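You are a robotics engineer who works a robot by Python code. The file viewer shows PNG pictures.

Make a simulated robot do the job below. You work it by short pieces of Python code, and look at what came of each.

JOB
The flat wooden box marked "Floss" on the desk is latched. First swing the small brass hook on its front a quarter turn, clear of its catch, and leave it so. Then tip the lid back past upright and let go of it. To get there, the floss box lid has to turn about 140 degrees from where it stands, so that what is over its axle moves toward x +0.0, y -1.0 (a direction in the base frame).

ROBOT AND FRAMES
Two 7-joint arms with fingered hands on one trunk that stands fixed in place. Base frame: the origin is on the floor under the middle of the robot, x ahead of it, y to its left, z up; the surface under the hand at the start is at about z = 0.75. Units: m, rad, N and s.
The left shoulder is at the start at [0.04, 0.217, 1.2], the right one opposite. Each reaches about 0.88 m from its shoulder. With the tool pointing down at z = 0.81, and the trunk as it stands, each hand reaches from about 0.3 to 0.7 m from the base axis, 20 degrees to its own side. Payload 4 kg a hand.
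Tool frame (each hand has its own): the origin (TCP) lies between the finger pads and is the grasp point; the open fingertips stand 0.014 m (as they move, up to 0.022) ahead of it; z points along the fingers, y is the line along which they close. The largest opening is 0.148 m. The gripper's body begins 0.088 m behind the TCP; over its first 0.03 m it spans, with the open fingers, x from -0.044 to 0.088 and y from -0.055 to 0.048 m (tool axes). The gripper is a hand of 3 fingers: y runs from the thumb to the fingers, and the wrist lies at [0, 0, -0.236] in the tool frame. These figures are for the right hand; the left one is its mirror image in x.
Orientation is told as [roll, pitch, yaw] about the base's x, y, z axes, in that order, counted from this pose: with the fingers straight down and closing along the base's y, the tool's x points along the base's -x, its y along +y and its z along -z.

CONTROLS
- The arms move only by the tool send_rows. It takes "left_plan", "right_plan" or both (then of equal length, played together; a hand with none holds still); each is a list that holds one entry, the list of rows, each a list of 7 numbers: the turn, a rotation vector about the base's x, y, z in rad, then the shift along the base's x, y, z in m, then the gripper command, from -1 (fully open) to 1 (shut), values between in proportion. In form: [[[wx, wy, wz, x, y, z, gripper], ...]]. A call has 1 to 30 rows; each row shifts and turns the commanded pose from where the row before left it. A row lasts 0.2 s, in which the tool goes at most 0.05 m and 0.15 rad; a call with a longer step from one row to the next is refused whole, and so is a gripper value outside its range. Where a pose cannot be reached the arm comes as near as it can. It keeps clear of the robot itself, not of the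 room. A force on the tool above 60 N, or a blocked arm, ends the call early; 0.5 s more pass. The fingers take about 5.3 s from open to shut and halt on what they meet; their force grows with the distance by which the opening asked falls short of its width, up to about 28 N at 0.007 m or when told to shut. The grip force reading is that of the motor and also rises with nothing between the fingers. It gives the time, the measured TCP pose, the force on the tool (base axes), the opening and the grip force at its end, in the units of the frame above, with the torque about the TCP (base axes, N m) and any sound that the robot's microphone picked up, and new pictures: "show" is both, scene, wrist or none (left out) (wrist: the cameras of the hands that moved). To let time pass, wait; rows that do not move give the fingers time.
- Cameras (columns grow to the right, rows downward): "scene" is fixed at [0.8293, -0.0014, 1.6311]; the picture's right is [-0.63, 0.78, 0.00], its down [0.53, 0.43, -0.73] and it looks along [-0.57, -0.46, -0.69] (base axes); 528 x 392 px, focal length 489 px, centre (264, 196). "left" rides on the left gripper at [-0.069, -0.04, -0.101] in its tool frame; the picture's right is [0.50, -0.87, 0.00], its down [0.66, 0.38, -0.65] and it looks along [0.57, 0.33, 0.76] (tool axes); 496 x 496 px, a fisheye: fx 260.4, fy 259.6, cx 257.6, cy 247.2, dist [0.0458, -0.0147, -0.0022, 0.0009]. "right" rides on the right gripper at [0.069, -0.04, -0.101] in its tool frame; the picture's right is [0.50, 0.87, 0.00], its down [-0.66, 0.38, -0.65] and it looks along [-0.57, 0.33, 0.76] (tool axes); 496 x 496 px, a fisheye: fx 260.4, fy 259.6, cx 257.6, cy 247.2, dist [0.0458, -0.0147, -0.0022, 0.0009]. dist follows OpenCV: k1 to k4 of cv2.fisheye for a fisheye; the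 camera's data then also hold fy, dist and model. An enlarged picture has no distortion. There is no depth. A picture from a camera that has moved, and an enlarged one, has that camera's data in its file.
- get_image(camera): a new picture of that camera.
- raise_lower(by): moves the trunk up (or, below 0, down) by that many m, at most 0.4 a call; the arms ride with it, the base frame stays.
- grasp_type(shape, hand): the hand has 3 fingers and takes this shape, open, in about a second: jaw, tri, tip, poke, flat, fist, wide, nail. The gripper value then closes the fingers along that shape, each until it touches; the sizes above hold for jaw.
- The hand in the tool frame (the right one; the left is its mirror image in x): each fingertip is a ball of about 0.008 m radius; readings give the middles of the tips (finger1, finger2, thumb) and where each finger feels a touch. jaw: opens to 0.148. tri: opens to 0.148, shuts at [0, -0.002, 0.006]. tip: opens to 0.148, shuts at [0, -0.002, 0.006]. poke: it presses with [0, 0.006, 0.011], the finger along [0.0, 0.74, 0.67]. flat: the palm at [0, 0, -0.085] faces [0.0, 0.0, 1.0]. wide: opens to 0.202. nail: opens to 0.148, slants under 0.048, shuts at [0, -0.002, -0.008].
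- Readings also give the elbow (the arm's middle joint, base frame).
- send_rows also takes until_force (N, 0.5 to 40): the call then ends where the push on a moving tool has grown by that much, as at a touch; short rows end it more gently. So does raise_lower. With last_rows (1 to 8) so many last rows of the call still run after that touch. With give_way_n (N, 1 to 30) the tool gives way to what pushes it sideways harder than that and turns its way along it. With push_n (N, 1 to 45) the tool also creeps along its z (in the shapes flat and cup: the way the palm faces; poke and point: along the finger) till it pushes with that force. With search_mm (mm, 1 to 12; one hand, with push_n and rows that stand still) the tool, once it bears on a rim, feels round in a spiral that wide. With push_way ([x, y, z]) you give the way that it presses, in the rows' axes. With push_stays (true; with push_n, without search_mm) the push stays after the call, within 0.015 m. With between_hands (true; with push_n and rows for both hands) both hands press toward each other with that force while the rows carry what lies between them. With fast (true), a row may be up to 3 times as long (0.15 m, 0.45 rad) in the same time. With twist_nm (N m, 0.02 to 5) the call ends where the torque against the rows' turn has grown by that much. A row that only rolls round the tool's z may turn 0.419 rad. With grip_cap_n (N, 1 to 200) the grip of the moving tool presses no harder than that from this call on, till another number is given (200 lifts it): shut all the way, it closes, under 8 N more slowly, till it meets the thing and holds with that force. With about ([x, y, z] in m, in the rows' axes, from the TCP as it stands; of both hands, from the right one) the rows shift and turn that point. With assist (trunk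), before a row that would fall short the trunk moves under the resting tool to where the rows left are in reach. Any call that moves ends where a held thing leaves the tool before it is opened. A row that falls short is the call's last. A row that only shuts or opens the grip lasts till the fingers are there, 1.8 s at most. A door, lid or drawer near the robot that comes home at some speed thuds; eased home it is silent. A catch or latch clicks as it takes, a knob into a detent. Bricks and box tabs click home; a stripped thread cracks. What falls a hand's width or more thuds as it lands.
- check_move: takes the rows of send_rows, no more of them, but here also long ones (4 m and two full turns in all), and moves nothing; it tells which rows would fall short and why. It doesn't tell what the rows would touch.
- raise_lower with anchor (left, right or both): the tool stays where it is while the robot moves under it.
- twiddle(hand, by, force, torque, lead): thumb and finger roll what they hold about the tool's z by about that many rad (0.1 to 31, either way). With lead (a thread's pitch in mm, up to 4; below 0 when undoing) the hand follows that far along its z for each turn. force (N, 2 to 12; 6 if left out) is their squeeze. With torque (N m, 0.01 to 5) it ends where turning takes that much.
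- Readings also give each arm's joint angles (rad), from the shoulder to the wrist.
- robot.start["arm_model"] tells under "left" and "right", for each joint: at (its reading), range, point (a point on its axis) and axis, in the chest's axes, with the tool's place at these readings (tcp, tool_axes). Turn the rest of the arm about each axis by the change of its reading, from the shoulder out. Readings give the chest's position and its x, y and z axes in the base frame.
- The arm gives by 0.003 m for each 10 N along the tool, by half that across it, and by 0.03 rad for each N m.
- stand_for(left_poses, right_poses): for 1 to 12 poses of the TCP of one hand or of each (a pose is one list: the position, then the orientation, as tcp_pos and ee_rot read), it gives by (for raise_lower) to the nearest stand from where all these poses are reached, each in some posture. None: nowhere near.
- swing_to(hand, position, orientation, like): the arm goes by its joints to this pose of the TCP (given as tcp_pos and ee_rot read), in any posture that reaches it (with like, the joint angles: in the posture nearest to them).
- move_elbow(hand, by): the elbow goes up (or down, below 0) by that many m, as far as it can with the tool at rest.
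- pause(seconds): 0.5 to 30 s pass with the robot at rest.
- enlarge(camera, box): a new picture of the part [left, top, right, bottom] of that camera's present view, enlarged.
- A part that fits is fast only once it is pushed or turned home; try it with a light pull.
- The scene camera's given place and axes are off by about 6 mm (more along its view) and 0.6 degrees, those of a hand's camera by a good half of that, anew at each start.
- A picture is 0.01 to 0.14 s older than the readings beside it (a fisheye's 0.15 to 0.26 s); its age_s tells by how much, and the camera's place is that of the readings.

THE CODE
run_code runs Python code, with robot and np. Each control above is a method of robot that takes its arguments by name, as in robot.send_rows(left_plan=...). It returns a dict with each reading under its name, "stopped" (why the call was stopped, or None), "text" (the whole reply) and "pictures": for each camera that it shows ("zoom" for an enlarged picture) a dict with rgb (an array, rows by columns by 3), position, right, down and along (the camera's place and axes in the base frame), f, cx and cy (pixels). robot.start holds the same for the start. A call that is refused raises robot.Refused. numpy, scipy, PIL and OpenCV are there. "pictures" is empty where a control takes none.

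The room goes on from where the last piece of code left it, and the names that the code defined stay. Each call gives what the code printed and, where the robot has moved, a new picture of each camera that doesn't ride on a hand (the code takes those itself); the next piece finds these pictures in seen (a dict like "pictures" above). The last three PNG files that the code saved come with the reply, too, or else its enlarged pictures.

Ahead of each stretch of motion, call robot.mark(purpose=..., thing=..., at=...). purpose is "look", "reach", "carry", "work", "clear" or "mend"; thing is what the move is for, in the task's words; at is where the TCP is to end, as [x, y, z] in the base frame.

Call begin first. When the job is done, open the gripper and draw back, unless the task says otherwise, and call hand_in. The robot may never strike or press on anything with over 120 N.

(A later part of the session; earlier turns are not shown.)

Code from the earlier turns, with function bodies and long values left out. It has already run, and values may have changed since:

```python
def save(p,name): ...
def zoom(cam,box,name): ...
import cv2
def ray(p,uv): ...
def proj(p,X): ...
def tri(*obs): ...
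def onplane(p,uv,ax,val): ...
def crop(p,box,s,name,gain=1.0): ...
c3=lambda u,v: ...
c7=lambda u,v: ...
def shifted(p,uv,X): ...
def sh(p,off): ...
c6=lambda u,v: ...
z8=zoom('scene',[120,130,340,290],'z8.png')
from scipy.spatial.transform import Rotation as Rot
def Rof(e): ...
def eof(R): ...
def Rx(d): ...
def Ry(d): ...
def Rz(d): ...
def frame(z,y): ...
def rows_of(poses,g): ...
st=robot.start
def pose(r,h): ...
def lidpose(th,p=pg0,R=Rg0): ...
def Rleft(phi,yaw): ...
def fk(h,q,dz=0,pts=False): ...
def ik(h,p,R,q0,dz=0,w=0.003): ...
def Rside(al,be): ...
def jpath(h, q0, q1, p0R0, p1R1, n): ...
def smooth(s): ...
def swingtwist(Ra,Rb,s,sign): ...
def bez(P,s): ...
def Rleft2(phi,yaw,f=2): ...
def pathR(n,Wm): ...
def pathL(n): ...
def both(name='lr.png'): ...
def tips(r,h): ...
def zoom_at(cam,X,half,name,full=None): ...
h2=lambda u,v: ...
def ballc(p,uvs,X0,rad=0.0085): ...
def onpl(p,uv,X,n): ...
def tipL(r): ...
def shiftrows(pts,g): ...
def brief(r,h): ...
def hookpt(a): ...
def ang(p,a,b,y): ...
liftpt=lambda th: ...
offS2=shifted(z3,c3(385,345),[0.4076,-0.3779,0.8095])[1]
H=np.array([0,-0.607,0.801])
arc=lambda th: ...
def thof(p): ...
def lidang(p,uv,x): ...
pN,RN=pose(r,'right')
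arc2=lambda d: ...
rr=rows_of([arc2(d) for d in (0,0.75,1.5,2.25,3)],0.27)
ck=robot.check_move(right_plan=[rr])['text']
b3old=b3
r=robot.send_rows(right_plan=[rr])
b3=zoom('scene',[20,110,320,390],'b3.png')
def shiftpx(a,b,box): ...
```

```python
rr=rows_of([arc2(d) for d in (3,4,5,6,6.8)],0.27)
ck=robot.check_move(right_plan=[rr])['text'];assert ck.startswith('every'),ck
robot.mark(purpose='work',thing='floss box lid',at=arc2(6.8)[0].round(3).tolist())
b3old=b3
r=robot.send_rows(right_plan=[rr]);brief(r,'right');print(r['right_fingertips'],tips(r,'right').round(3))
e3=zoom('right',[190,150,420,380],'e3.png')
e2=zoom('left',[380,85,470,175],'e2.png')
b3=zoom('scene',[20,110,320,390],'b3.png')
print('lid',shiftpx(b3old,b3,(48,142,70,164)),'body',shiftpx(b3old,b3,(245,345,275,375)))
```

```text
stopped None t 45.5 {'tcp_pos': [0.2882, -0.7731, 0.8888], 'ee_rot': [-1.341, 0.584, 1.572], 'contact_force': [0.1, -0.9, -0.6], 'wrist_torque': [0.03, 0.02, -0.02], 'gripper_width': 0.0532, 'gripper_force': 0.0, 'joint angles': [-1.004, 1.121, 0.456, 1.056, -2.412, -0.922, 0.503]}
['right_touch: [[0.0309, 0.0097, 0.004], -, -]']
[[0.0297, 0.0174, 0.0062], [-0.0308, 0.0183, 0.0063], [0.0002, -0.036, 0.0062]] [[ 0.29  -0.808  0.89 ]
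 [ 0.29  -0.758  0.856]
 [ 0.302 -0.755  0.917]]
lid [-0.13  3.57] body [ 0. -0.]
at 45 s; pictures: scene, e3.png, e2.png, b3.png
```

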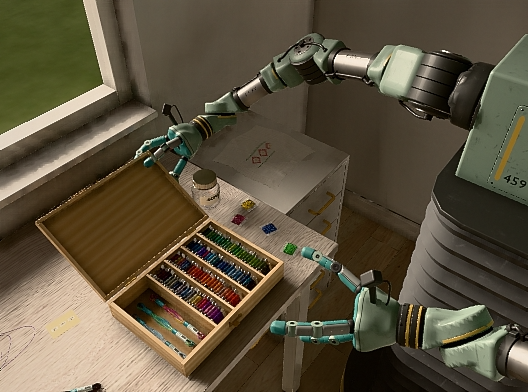

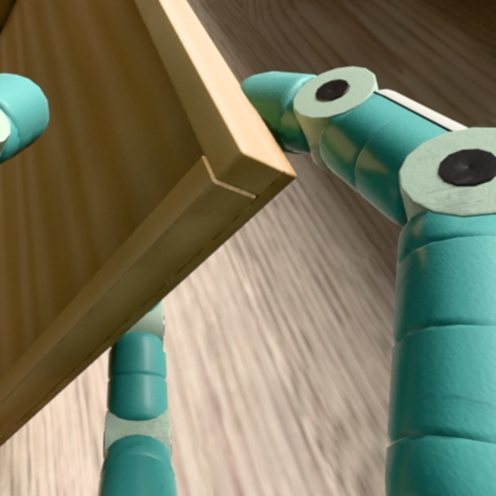

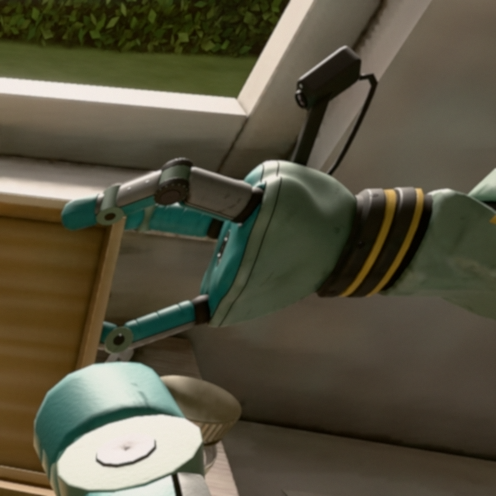

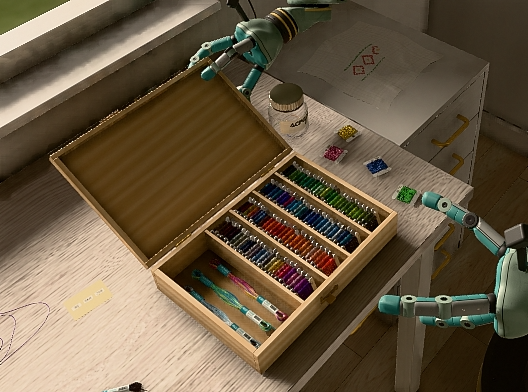

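```python
Z8=sh(z8,offS2)
print('spool',onplane(Z8,(131,138),2,0.752),[onplane(Z8,(127,109),2,z) for z in (0.785,0.79,0.795)],'marker',onplane(Z8,(103,122),2,0.76),onplane(Z8,(62,60),2,0.76))
def handsph(rad=0.036):
    S=[]
    for k,a in enumerate((30,150,270)):
        u=np.array([np.cos(np.radians(a)),np.sin(np.radians(a)),0])
        ch=[(rad,0.006,0.008),(0.050,-0.0124,0.0105),(0.059,-0.043,0.012),(0.037,-0.095,0.012)]
        for (r0,z0,s0),(r1,z1_,s1) in zip(ch[:-1],ch[1:]):
            for s in np.linspace(0,1,5): S.append([*(u*(r0+(r1-r0)*s)+[0,0,z0+(z1_-z0)*s]),s0+(s1-s0)*s,k])
        S.append([*(u*0.034+[0,0,-0.107]),0.021,3])
    S+=[[0,0,-0.118,0.042,3],[0,0,-0.15,0.033,3],[0,0,-0.18,0.033,3],[0,0,-0.21,0.04,3],[0,0,-0.24,0.045,3],[0.073,-0.042,-0.105,0.025,3]]
    return np.array(S)
HS=handsph()
def dcyl(P,c,rad,top):
    a=np.hypot(P[:,0]-c[0],P[:,1]-c[1])-rad;b=P[:,2]-top
    return np.hypot(np.maximum(a,0),np.maximum(b,0))+np.minimum(np.maximum(a,b),0)
def dbox(P,lo,hi):
    d=np.maximum(np.array(lo)-P,P-np.array(hi));return np.linalg.norm(np.maximum(d,0),axis=1)+np.minimum(d.max(1),0)
def clear(p,R,th):
    P=p+HS[:,:3]@R.T;s=HS[:,3];k=HS[:,4]
    Q=(P-H)@Rx(th)
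    dl=np.min([dbox(Q,[0.261,0.005,0.011],[0.567,0.224,0.0155]),dbox(Q,[0.261,0.005,0],[0.269,0.224,0.0155]),dbox(Q,[0.261,0.216,0],[0.567,0.224,0.0155])],axis=0)-s
    o=dict(jar=(dcyl(P,(0.193,-0.689),0.033,0.839)-s).min(),spool=(dcyl(P,(0.207,-0.80),0.014,0.793)-s).min(),desk=(P[:,2]-s-0.753).min(),f1=dl[k==0].min(),f2=dl[k==1].min(),th=dl[k==2].min())
    return {a:int(round(1000*b)) for a,b in o.items()}
pC,RC=pose(r,'right');t2=np.array([-0.0308,0.0183,0.0063]);tip2=pC+RC@t2
print(clear(pC,RC,150))
Rend=Rz(0)@Ry(33)@Rx(122)@frame([1,0,0],[0,0,1])
dR=Rot.from_matrix(Rend@RC.T).as_rotvec();print(dR)
def low(th):
    r2=np.interp(th,[151.5,156,166,176],[0.159,0.186,0.186,0.160]);x2=np.interp(th,[151.5,160,175],[tip2[0],0.286,0.276])
    s=np.interp(th,[154,174],[0,1]);R=Rot.from_rotvec(dR*s).as_matrix()@RC
    return H+Rx(th)@np.array([x2,r2,0.0235])-R@t2,R
for th in (151.5,154,156,158,160,162,164,166,168,170,173,176,180,183): print(th,low(th)[0].round(3),clear(*low(th),th),'if stopped 5 before',clear(*low(th),th-5)['th'],clear(*low(th),th-5)['f1'])
print(robot.check_move(right_plan=[rows_of([(pC,RC)]+[low(t) for t in np.arange(153,185,1.5)],0.27)])['text'])
```

```text
spool [ 0.2036 -0.7977  0.752 ] [array([ 0.1958, -0.8064,  0.785 ]), array([ 0.1994, -0.8016,  0.79  ]), array([ 0.2031, -0.7968,  0.795 ])] marker [ 0.2102 -0.8348  0.76  ] [ 0.1638 -0.9571  0.76  ]
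{'jar': 21, 'spool': 62, 'desk': 80, 'f1': 0, 'f2': 4, 'th': 30}
[-0.36409793  0.40399247  0.28055271]
151.5 [ 0.288 -0.773  0.889] {'jar': 21, 'spool': 63, 'desk': 80, 'f1': -6, 'f2': 0, 'th': 35} if stopped 5 before 19 13
154 [ 0.287 -0.789  0.889] {'jar': 33, 'spool': 53, 'desk': 80, 'f1': 3, 'f2': 0, 'th': 30} if stopped 5 before 15 14
156 [ 0.288 -0.8    0.889] {'jar': 46, 'spool': 47, 'desk': 81, 'f1': 15, 'f2': 0, 'th': 28} if stopped 5 before 10 19
158 [ 0.289 -0.801  0.883] {'jar': 48, 'spool': 41, 'desk': 76, 'f1': 13, 'f2': 0, 'th': 30} if stopped 5 before 14 15
160 [ 0.289 -0.801  0.877] {'jar': 50, 'spool': 36, 'desk': 71, 'f1': 12, 'f2': 0, 'th': 33} if stopped 5 before 18 12
162 [ 0.29  -0.801  0.871] {'jar': 52, 'spool': 30, 'desk': 66, 'f1': 10, 'f2': 0, 'th': 36} if stopped 5 before 22 9
164 [ 0.29  -0.801  0.864] {'jar': 53, 'spool': 25, 'desk': 60, 'f1': 8, 'f2': 0, 'th': 38} if stopped 5 before 21 7
166 [ 0.29  -0.8    0.858] {'jar': 55, 'spool': 19, 'desk': 55, 'f1': 7, 'f2': 0, 'th': 37} if stopped 5 before 21 4
168 [ 0.29  -0.794  0.85 ] {'jar': 50, 'spool': 15, 'desk': 48, 'f1': 4, 'f2': 0, 'th': 35} if stopped 5 before 20 -4
170 [ 0.291 -0.788  0.843] {'jar': 45, 'spool': 11, 'desk': 41, 'f1': 5, 'f2': 0, 'th': 33} if stopped 5 before 19 -12
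173 [ 0.291 -0.778  0.832] {'jar': 36, 'spool': 8, 'desk': 32, 'f1': 11, 'f2': 0, 'th': 30} if stopped 5 before 17 -5
176 [ 0.29  -0.769  0.822] {'jar': 25, 'spool': 10, 'desk': 24, 'f1': 19, 'f2': 0, 'th': 28} if stopped 5 before 16 4
180 [ 0.29  -0.768  0.811] {'jar': 16, 'spool': 9, 'desk': 12, 'f1': 23, 'f2': 0, 'th': 26} if stopped 5 before 14 7
183 [ 0.29  -0.766  0.803] {'jar': 10, 'spool': 10, 'desk': 4, 'f1': 26, 'f2': 0, 'th': 24} if stopped 5 before 13 9
every row is in reach
right fingertips at the last pose, as now bent (base frame): [[0.304, -0.796, 0.809], [0.275, -0.764, 0.765], [0.305, -0.736, 0.811]]
at 45 s; pictures: scene
```

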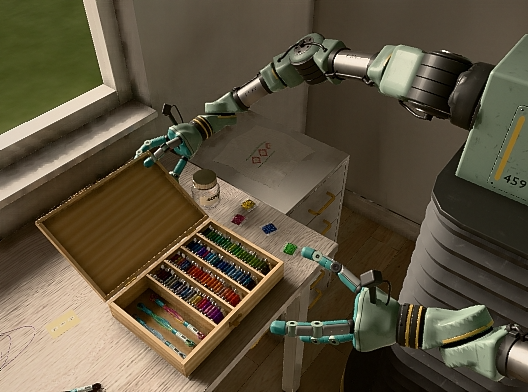

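```python
ps=[(pC,RC)]+[low(t) for t in (152.4,153.6,154.8,156)]
rr=rows_of(ps,0.27)
robot.mark(purpose='work',thing='floss box lid',at=ps[-1][0].round(3).tolist())
b3old=b3
r=robot.send_rows(right_plan=[rr]);brief(r,'right');print(ps[-1][0],r['right_fingertips'],tips(r,'right').round(3))
e3=zoom('right',[150,150,420,420],'e3.png')
e2=zoom('left',[380,85,470,175],'e2.png')
b3=zoom('scene',[20,110,320,390],'b3.png')
print('lid',shiftpx(b3old,b3,(48,145,70,167)),'body',shiftpx(b3old,b3,(245,345,275,375)))
```

```text
stopped None t 47.8 {'tcp_pos': [0.2881, -0.8013, 0.8903], 'ee_rot': [-1.294, 0.611, 1.629], 'contact_force': [-0.4, -0.1, -1.0], 'wrist_torque': [-0.05, -0.01, 0.04], 'gripper_width': 0.0535, 'gripper_force': 0.1, 'joint angles': [-0.871, 1.196, 0.304, 0.833, -2.424, -1.072, 0.635]}
['right_touch: [-, [-0.0288, 0.0108, 0.0037], -]']
[ 0.28775765 -0.80037561  0.88880065] [[0.0297, 0.0174, 0.0062], [-0.0301, 0.016, 0.0063], [0.0002, -0.036, 0.0062]] [[ 0.291 -0.836  0.892]
 [ 0.289 -0.786  0.859]
 [ 0.303 -0.782  0.917]]
lid [0.64 5.94] body [ 0.   -0.02]
at 48 s; pictures: scene, e3.png, e2.png, b3.png
```

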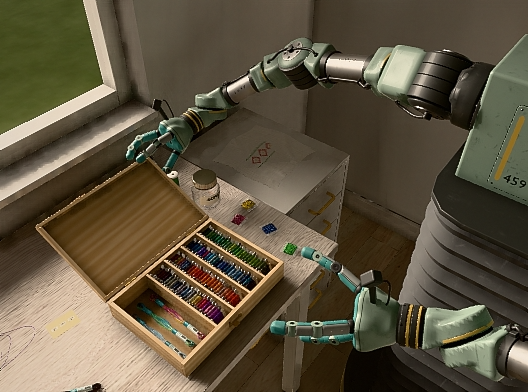

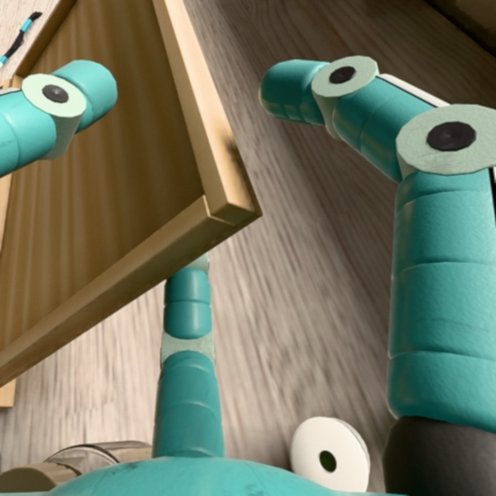

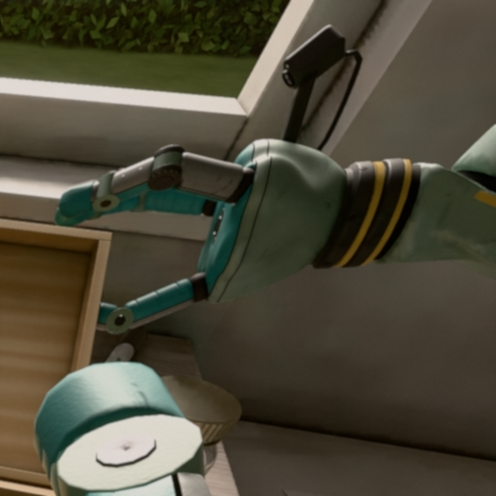

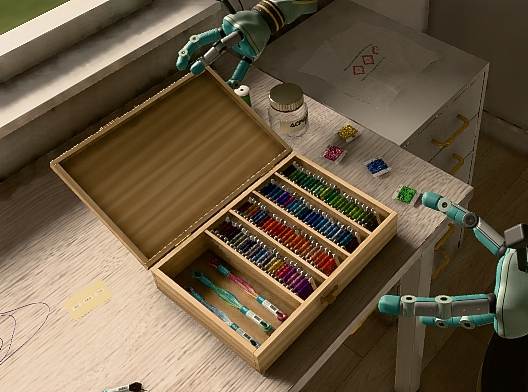

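```python
print('spool',tri((Z8,(127,109)),(e3,(327,461))))
print(clear(*low(165),156))
ps=[low(t) for t in (156,157.5,159.5,161.5,163.5,165)]
rr=rows_of(ps,0.27)
ck=robot.check_move(right_plan=[rr])['text'];assert ck.startswith('every'),ck
robot.mark(purpose='work',thing='floss box lid',at=ps[-1][0].round(3).tolist())
b3old=b3
r=robot.send_rows(right_plan=[rr]);brief(r,'right');print(ps[-1][0],r['right_fingertips'],tips(r,'right').round(3))
e3=zoom('right',[150,150,420,420],'e3.png')
e2=zoom('left',[380,85,470,175],'e2.png')
b3=zoom('scene',[20,110,320,390],'b3.png')
print('lid',shiftpx(b3old,b3,(48,151,70,173)),'body',shiftpx(b3old,b3,(245,345,275,375)))
```

```text
spool (array([ 0.1965, -0.8011,  0.7893]), [0.0026, 0.0026])
{'jar': 54, 'spool': 22, 'desk': 58, 'f1': 12, 'f2': 29, 'th': 8}
stopped None t 49.3 {'tcp_pos': [0.2887, -0.8013, 0.8608], 'ee_rot': [-1.024, 0.739, 1.927], 'contact_force': [1.3, -0.5, -0.1], 'wrist_torque': [-0.01, 0.02, 0.0], 'gripper_width': 0.0535, 'gripper_force': 0.0, 'joint angles': [-0.747, 1.286, 0.045, 0.703, -2.463, -1.136, 0.569]}
['right_touch: [-, [-0.0274, 0.0121, 0.0037], -]']
[ 0.29010411 -0.80054645  0.86118347] [[0.0297, 0.0174, 0.0062], [-0.0315, 0.0183, 0.0051], [0.0002, -0.036, 0.0062]] [[ 0.297 -0.835  0.867]
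 [ 0.28  -0.793  0.826]
 [ 0.305 -0.776  0.881]]
lid [ 2.92 11.  ] body [-0. -0.]
at 49 s; pictures: scene, e3.png, e2.png, b3.png
```

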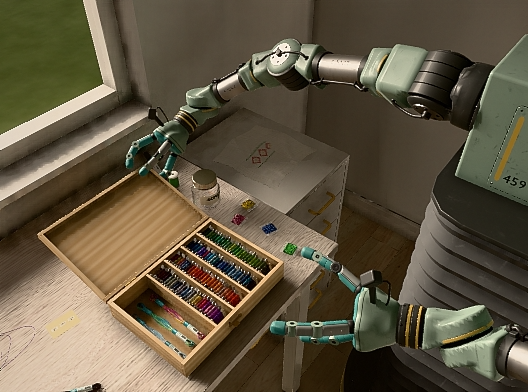

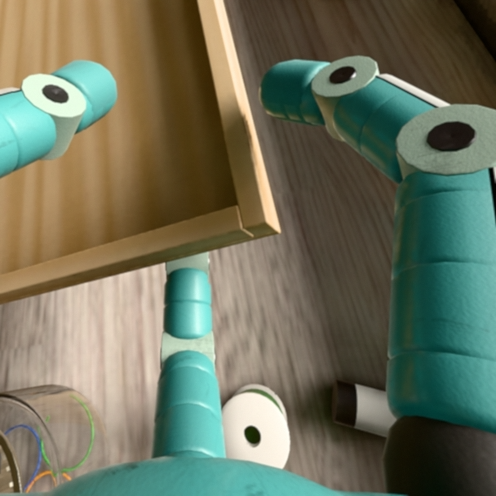

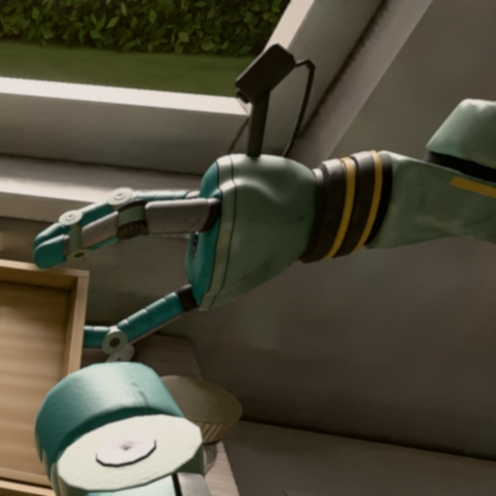

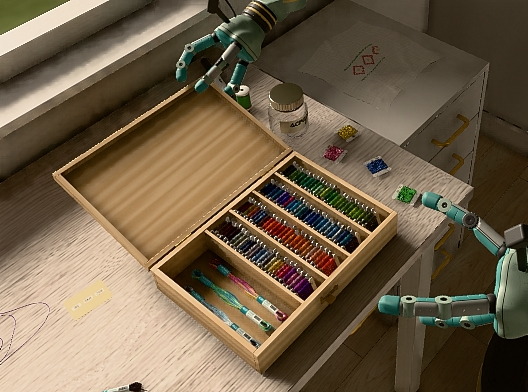

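```python
print('spool',tri((Z8,(127,109)),(e3,(252,435))))
import itertools
res=[]
for r2,roll,pit,yaw in itertools.product((0.155,0.16,0.165,0.17),(110,120,130),(30,36,42),(-6,0,6)):
    R=Rz(yaw)@Ry(pit)@Rx(roll)@frame([1,0,0],[0,0,1]);p=H+Rx(182)@np.array([0.272,r2,0.0235])-R@t2
    a=clear(p,R,180);b=clear(p+[-0.024,0,0.002],R,180)
    res.append((min(a['jar'],a['spool'],b['jar'],b['spool'],a['f1'],a['th'],b['f1']+3,b['th']+3),r2,roll,pit,yaw,a,b))
res.sort(key=lambda x:-x[0])
for x in res[:8]:print(x)
```

```text
spool (array([ 0.1952, -0.8023,  0.7884]), [0.003, 0.003])
(14, 0.155, 120, 42, 0, {'jar': 16, 'spool': 15, 'desk': 11, 'f1': 14, 'f2': 3, 'th': 14}, {'jar': 18, 'spool': 14, 'desk': 13, 'f1': 12, 'f2': 9, 'th': 12})
(12, 0.16, 120, 42, -6, {'jar': 15, 'spool': 16, 'desk': 10, 'f1': 14, 'f2': 3, 'th': 14}, {'jar': 16, 'spool': 13, 'desk': 12, 'f1': 9, 'f2': 10, 'th': 14})
(11, 0.155, 120, 42, -6, {'jar': 11, 'spool': 21, 'desk': 11, 'f1': 14, 'f2': 3, 'th': 14}, {'jar': 14, 'spool': 18, 'desk': 13, 'f1': 10, 'f2': 9, 'th': 14})
(10, 0.155, 120, 36, 0, {'jar': 10, 'spool': 14, 'desk': 8, 'f1': 18, 'f2': 4, 'th': 18}, {'jar': 15, 'spool': 14, 'desk': 10, 'f1': 12, 'f2': 10, 'th': 12})
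(10, 0.155, 130, 30, 0, {'jar': 10, 'spool': 16, 'desk': 6, 'f1': 16, 'f2': 5, 'th': 25}, {'jar': 17, 'spool': 17, 'desk': 8, 'f1': 7, 'f2': 9, 'th': 17})
(10, 0.155, 130, 30, 6, {'jar': 19, 'spool': 10, 'desk': 6, 'f1': 16, 'f2': 5, 'th': 25}, {'jar': 20, 'spool': 13, 'desk': 8, 'f1': 8, 'f2': 10, 'th': 17})
(10, 0.155, 130, 36, 6, {'jar': 22, 'spool': 10, 'desk': 8, 'f1': 13, 'f2': 4, 'th': 22}, {'jar': 25, 'spool': 13, 'desk': 10, 'f1': 8, 'f2': 9, 'th': 15})
(10, 0.155, 130, 42, 6, {'jar': 26, 'spool': 12, 'desk': 11, 'f1': 10, 'f2': 3, 'th': 18}, {'jar': 27, 'spool': 13, 'desk': 13, 'f1': 9, 'f2': 9, 'th': 15})
at 49 s; pictures: none, as the robot has not moved
```

```python
p165,R165=low(165)
Rend2=Ry(39)@Rx(122)@frame([1,0,0],[0,0,1]);dR2=Rot.from_matrix(Rend2@R165.T).as_rotvec()
def low2(th):
    r2=np.interp(th,[165,168,172,178],[0.186,0.185,0.176,0.157]);x2=np.interp(th,[165,172,180],[(p165+R165@t2)[0],0.278,0.275])
    R=Rot.from_rotvec(dR2*np.interp(th,[165,172,176],[0,0.85,1])).as_matrix()@R165
    return H+Rx(th)@np.array([x2,r2,0.0235])-R@t2,R
for th in (166.5,168,170,172,175,178,180): print(th,clear(*low2(th),th),clear(*low2(th),165 if th<=172 else 172))
ps=[low2(t) for t in (165,166,167.3,168.6,170,171)]
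rr=rows_of(ps,0.27)
ck=robot.check_move(right_plan=[rows_of([low2(t) for t in range(165,185)],0.27)])['text'];assert ck.startswith('every'),ck
robot.mark(purpose='work',thing='floss box lid',at=low2(180)[0].round(3).tolist())
b3old=b3
r=robot.send_rows(right_plan=[rr]);brief(r,'right');print(ps[-1][0],r['right_fingertips'],tips(r,'right').round(3))
e3=zoom('right',[150,150,420,420],'e3.png')
e2=zoom('left',[380,85,470,175],'e2.png')
b3=zoom('scene',[20,110,320,390],'b3.png')
print('lid',shiftpx(b3old,b3,(51,162,73,184)),'body',shiftpx(b3old,b3,(245,345,275,375)))
```

```text
166.5 {'jar': 55, 'spool': 19, 'desk': 54, 'f1': 6, 'f2': 0, 'th': 36} {'jar': 55, 'spool': 19, 'desk': 54, 'f1': 4, 'f2': 5, 'th': 31}
168 {'jar': 56, 'spool': 17, 'desk': 50, 'f1': 5, 'f2': 0, 'th': 34} {'jar': 56, 'spool': 17, 'desk': 50, 'f1': 0, 'f2': 9, 'th': 25}
170 {'jar': 53, 'spool': 13, 'desk': 44, 'f1': 4, 'f2': -1, 'th': 31} {'jar': 53, 'spool': 13, 'desk': 44, 'f1': -8, 'f2': 15, 'th': 17}
172 {'jar': 49, 'spool': 11, 'desk': 39, 'f1': 5, 'f2': -2, 'th': 28} {'jar': 49, 'spool': 11, 'desk': 39, 'f1': -12, 'f2': 19, 'th': 9}
175 {'jar': 37, 'spool': 9, 'desk': 29, 'f1': 12, 'f2': -2, 'th': 25} {'jar': 37, 'spool': 9, 'desk': 29, 'f1': 3, 'f2': 6, 'th': 18}
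178 {'jar': 25, 'spool': 14, 'desk': 20, 'f1': 19, 'f2': -2, 'th': 23} {'jar': 25, 'spool': 14, 'desk': 20, 'f1': -1, 'f2': 14, 'th': 10}
180 {'jar': 20, 'spool': 14, 'desk': 15, 'f1': 21, 'f2': -2, 'th': 22} {'jar': 20, 'spool': 14, 'desk': 15, 'f1': -6, 'f2': 19, 'th': 4}
stopped None t 51.7 {'tcp_pos': [0.2947, -0.7887, 0.8397], 'ee_rot': [-0.702, 0.741, 2.238], 'contact_force': [0.1, -0.8, -1.0], 'wrist_torque': [-0.03, -0.02, 0.0], 'gripper_width': 0.0535, 'gripper_force': 0.0, 'joint angles': [-0.923, 1.431, -0.051, 0.822, -2.367, -1.004, 0.387]}
['right_touch: [-, [-0.0262, 0.014, 0.0029], -]']
[ 0.29372738 -0.78951781  0.83866819] [[0.0297, 0.0174, 0.0062], [-0.0297, 0.0181, 0.0058], [0.0002, -0.036, 0.0062]] [[ 0.308 -0.82   0.848]
 [ 0.28  -0.786  0.808]
 [ 0.312 -0.76   0.853]]
lid [2.81 7.72] body [ 0. -0.]
at 52 s; pictures: scene, e3.png, e2.png, b3.png
```

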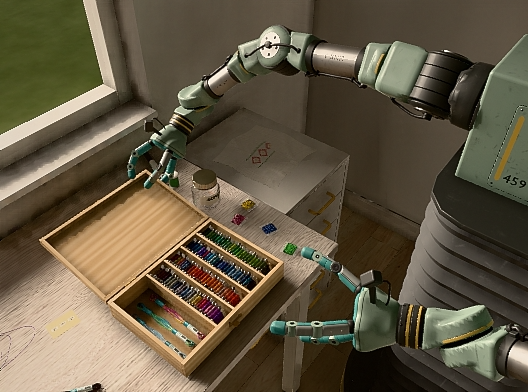

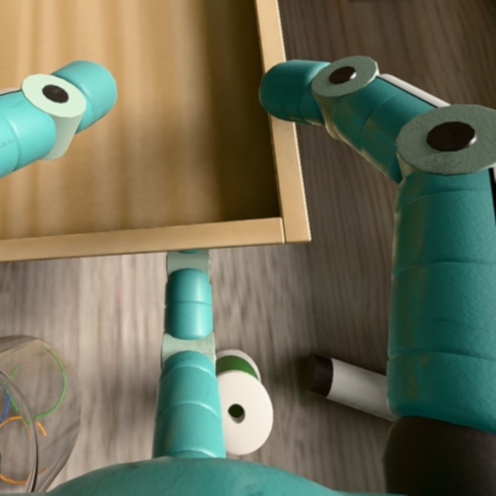

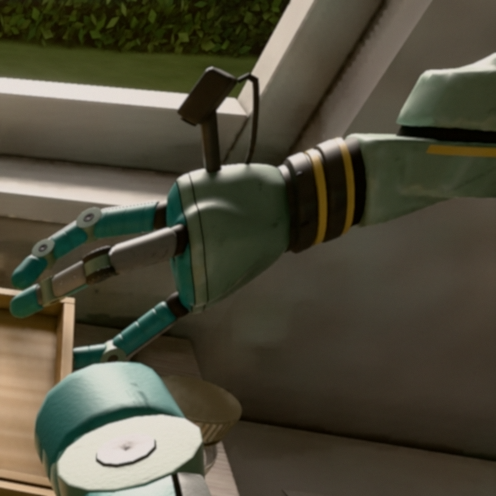

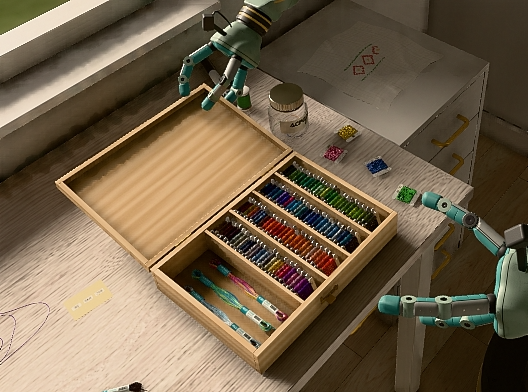

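```python
def touch2(r):
    l=[x for x in r['text'].split('\n') if x.startswith('right_touch')]
    return bool(l) and l[0].startswith('right_touch: [-, [') and l[0].endswith('-]')
b3old=b3;cur=171
for seg in ((171,172.5,174,175.3,176.5),(176.5,178,179.5,181,182)):
    ps=[low2(t) for t in seg]
    r=robot.send_rows(right_plan=[rows_of(ps,0.27)],until_force=4);brief(r,'right');print(ps[-1][0],tips(r,'right').round(3));cur=seg[-1]
    if r['stopped'] or not touch2(r): break
e3=zoom('right',[150,150,420,420],'e3.png')
e2=zoom('left',[380,85,470,175],'e2.png')
b3=zoom('scene',[20,110,320,390],'b3.png')
print(cur,'lid',shiftpx(b3old,b3,(54,170,76,192)),'body',shiftpx(b3old,b3,(245,345,275,375)))
```

```text
stopped None t 53.2 {'tcp_pos': [0.2923, -0.771, 0.8181], 'ee_rot': [-0.59, 0.719, 2.355], 'contact_force': [0.0, -0.4, -1.3], 'wrist_torque': [-0.03, -0.05, -0.01], 'gripper_width': 0.0533, 'gripper_force': 0.0, 'joint angles': [-1.093, 1.457, 0.068, 0.935, -2.391, -0.883, 0.279]}
['right_touch: [-, [-0.0269, 0.0153, -0.0001], -]']
[ 0.2939571  -0.77068518  0.8192185 ] [[ 0.307 -0.802  0.827]
 [ 0.275 -0.769  0.787]
 [ 0.309 -0.741  0.829]]
stopped None t 54.8 {'tcp_pos': [0.2923, -0.7627, 0.8032], 'ee_rot': [-0.589, 0.719, 2.357], 'contact_force': [0.0, -0.6, -2.0], 'wrist_torque': [0.0, -0.06, 0.02], 'gripper_width': 0.0538, 'gripper_force': 0.1, 'joint angles': [-0.941, 1.428, -0.052, 0.942, -2.436, -0.852, 0.258]}
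['right_touch: [-, [-0.0283, 0.0153, 0.0002], -]']
[ 0.2926446  -0.76388645  0.80383516] [[ 0.307 -0.793  0.812]
 [ 0.275 -0.761  0.772]
 [ 0.309 -0.732  0.815]]
182 lid [ 3.64 12.2 ] body [-0.    0.01]
at 55 s; pictures: scene, e3.png, e2.png, b3.png
```

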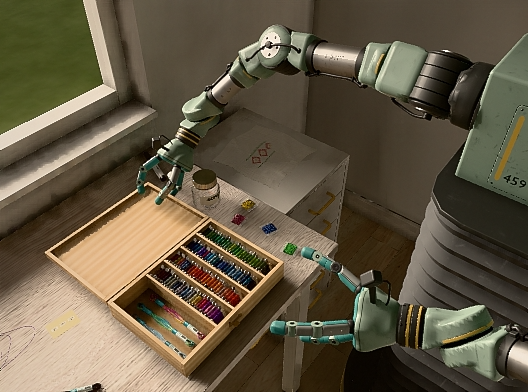

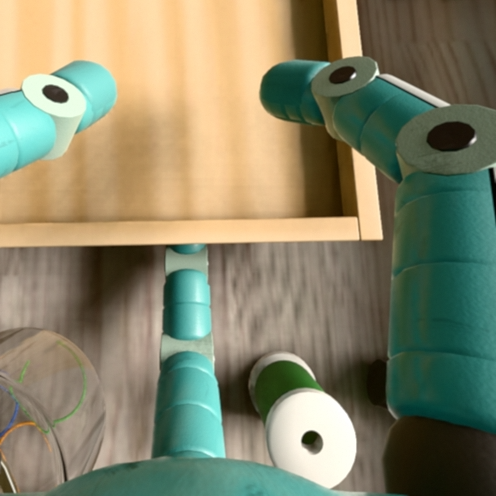

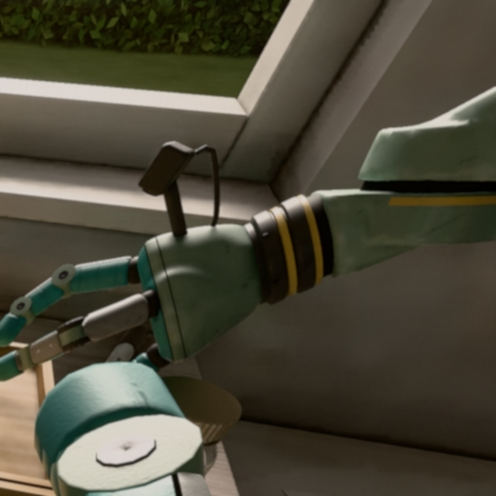

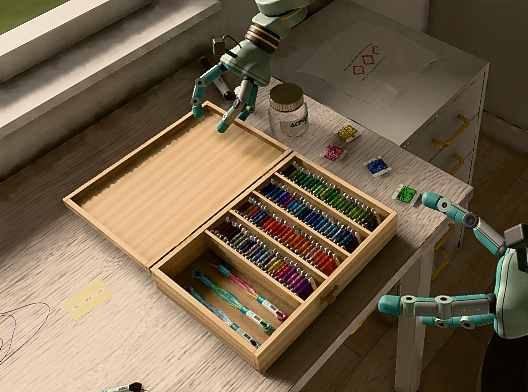

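```python
pC,RC=pose(r,'right')
print('edge',onplane(e3,(190,243),2,0.796),onplane(e3,(190,220),2,0.796),'spool',onplane(e3,(312,441),2,0.79),tri((Z8,(127,109)),(e3,(312,441))))
for d,th in (([0,0,0],182),([-0.008,0,-0.004],183.5),([-0.016,0,-0.005],184),([-0.028,0,-0.005],188),([-0.03,0,0.01],188),([-0.03,0,0.04],188)):
    print(d,clear(pC+d,RC,th))
```

```text
edge [ 0.258  -0.7654  0.796 ] [ 0.266  -0.7656  0.796 ] spool [ 0.1923 -0.8047  0.79  ] (array([ 0.1927, -0.8065,  0.7851]), [0.0027, 0.0027])
[0, 0, 0] {'jar': 14, 'spool': 14, 'desk': 8, 'f1': 21, 'f2': -1, 'th': 21}
[-0.008, 0, -0.004] {'jar': 12, 'spool': 13, 'desk': 4, 'f1': 22, 'f2': 0, 'th': 20}
[-0.016, 0, -0.005] {'jar': 11, 'spool': 13, 'desk': 3, 'f1': 22, 'f2': 1, 'th': 20}
[-0.028, 0, -0.005] {'jar': 13, 'spool': 14, 'desk': 3, 'f1': 26, 'f2': 7, 'th': 20}
[-0.03, 0, 0.01] {'jar': 24, 'spool': 14, 'desk': 18, 'f1': 40, 'f2': 9, 'th': 34}
[-0.03, 0, 0.04] {'jar': 27, 'spool': 23, 'desk': 48, 'f1': 70, 'f2': 28, 'th': 63}
at 55 s; pictures: none, as the robot has not moved
```

```python
out=[pC+np.array(d) for d in ([0,0,0],[-0.004,-0.0005,-0.0015],[-0.009,-0.001,-0.003],[-0.014,-0.001,-0.003],[-0.018,-0.001,-0.003],[-0.021,-0.001,-0.003],[-0.0235,-0.001,-0.003],[-0.026,-0.001,-0.003],[-0.031,-0.001,-0.002])]
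goal=np.array([0.29,-0.70,1.0])
up=[bez([out[-1],out[-1]+[-0.003,0,0.08],out[-1]+[0,0,0.15],goal],smooth(s)) for s in np.linspace(0,1,12)]
ru=shiftrows(up,0.27)
for row,p in zip(ru,up[:-1]):
    if p[2]>0.9: row[6]=-1.0
ck=robot.check_move(right_plan=[shiftrows(out,0.27)+ru])['text'];assert ck.startswith('every'),ck
print([min(clear(p,RC,188).values()) for p in up])
robot.mark(purpose='clear',thing='floss box lid',at=goal.tolist())
b3old=b3
r=robot.send_rows(right_plan=[shiftrows(out,0.27)],until_force=6);brief(r,'right');print(tips(r,'right').round(3))
if r['stopped'] is None and 'right_touch' not in r['text'] and tips(r,'right')[1][0]<0.248:
    r=robot.send_rows(right_plan=[ru]);brief(r,'right')
L2,R2=both()
b3=zoom('scene',[20,110,320,390],'b3.png')
hk=zoom('scene',[215,290,265,340],'hk.png')
print('body',shiftpx(b3old,b3,(245,345,275,375)))
```

```text
[6, 10, 13, 22, 28, 38, 56, 75, 93, 108, 118, 121]
stopped None t 57.9 {'tcp_pos': [0.2603, -0.7646, 0.8013], 'ee_rot': [-0.588, 0.715, 2.357], 'contact_force': [-0.2, -0.4, 0.5], 'wrist_torque': [-0.02, 0.0, 0.02], 'gripper_width': 0.0532, 'gripper_force': 0.0, 'joint angles': [-1.107, 1.401, 0.054, 0.942, -2.363, -0.913, 0.218]}
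[]
[[ 0.275 -0.795  0.81 ]
 [ 0.243 -0.764  0.77 ]
 [ 0.277 -0.734  0.813]]
stopped None t 62.6 {'tcp_pos': [0.291, -0.7035, 1.0014], 'ee_rot': [-0.584, 0.716, 2.357], 'contact_force': [0.1, 0.1, -0.3], 'wrist_torque': [0.0, -0.01, -0.02], 'gripper_width': 0.1467, 'gripper_force': 0.1, 'joint angles': [-0.51, 2.215, -1.316, 1.625, -1.262, -1.396, 0.009]}
[]
body [0.04 0.03]
at 63 s; pictures: scene, lr.png, b3.png, hk.png
```

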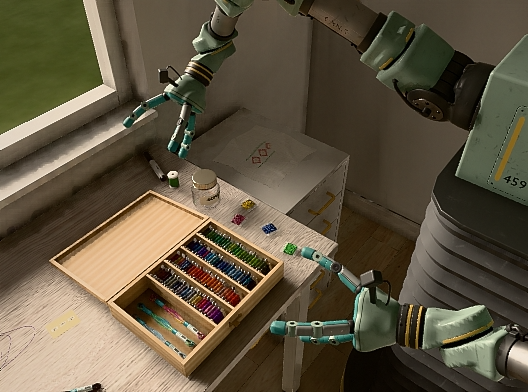

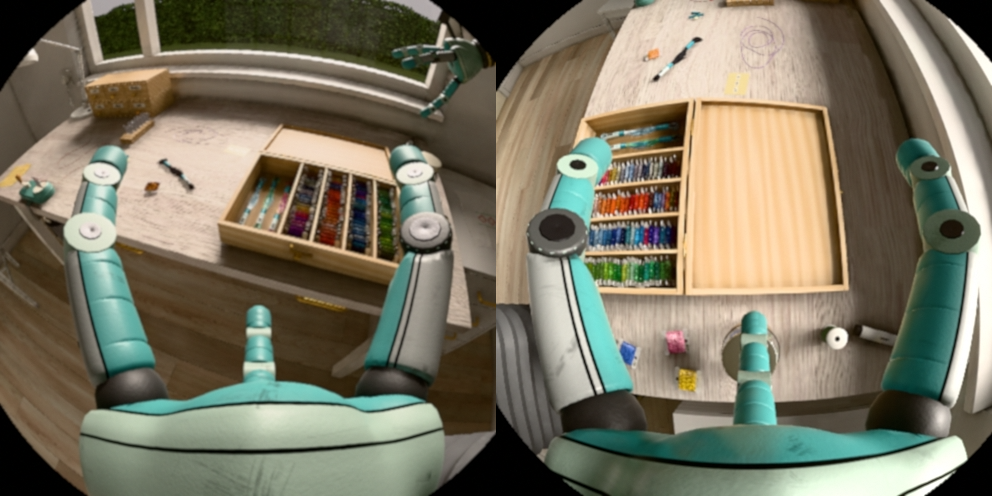

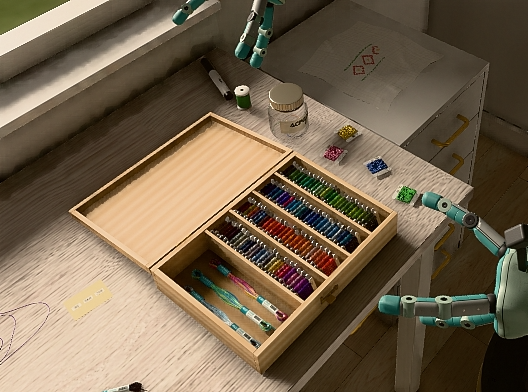

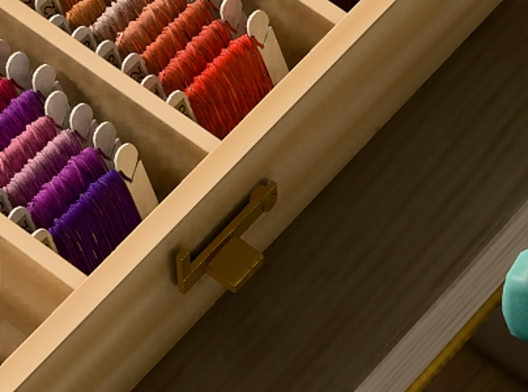

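```python
HK=sh(hk,offS2)
d=onplane(HK,(185,294),1,-0.38)-onplane(HK,(277,198),1,-0.38);print('hook',np.degrees(np.arctan2(d[0],d[2])))
print('lid',lidang(sh(b3,offS2),(68,211),0.567))
S1=robot.get_image(camera='scene')['pictures']['scene'];S00=st['pictures']['scene']
for k,b in dict(jar=(194,168,218,200),spool=(166,170,182,188),marker=(148,158,166,180),box=(178,364,196,380),green=(282,240,296,256)).items(): print(k,shiftpx(S00,S1,b))
```

```text
hook 90.80016835933323
lid (array([ 0.567 , -0.8332,  0.7549]), np.float64(0.231), np.float64(-168.5))
jar [-0.08 -0.01]
spool [0.02 0.  ]
marker [ 0.03 -0.02]
box [-0.   -0.08]
green [ 0.05 -0.07]
at 63 s; pictures: none, as the robot has not moved
```

Request:
hand_in()

```text
Handed in.
```

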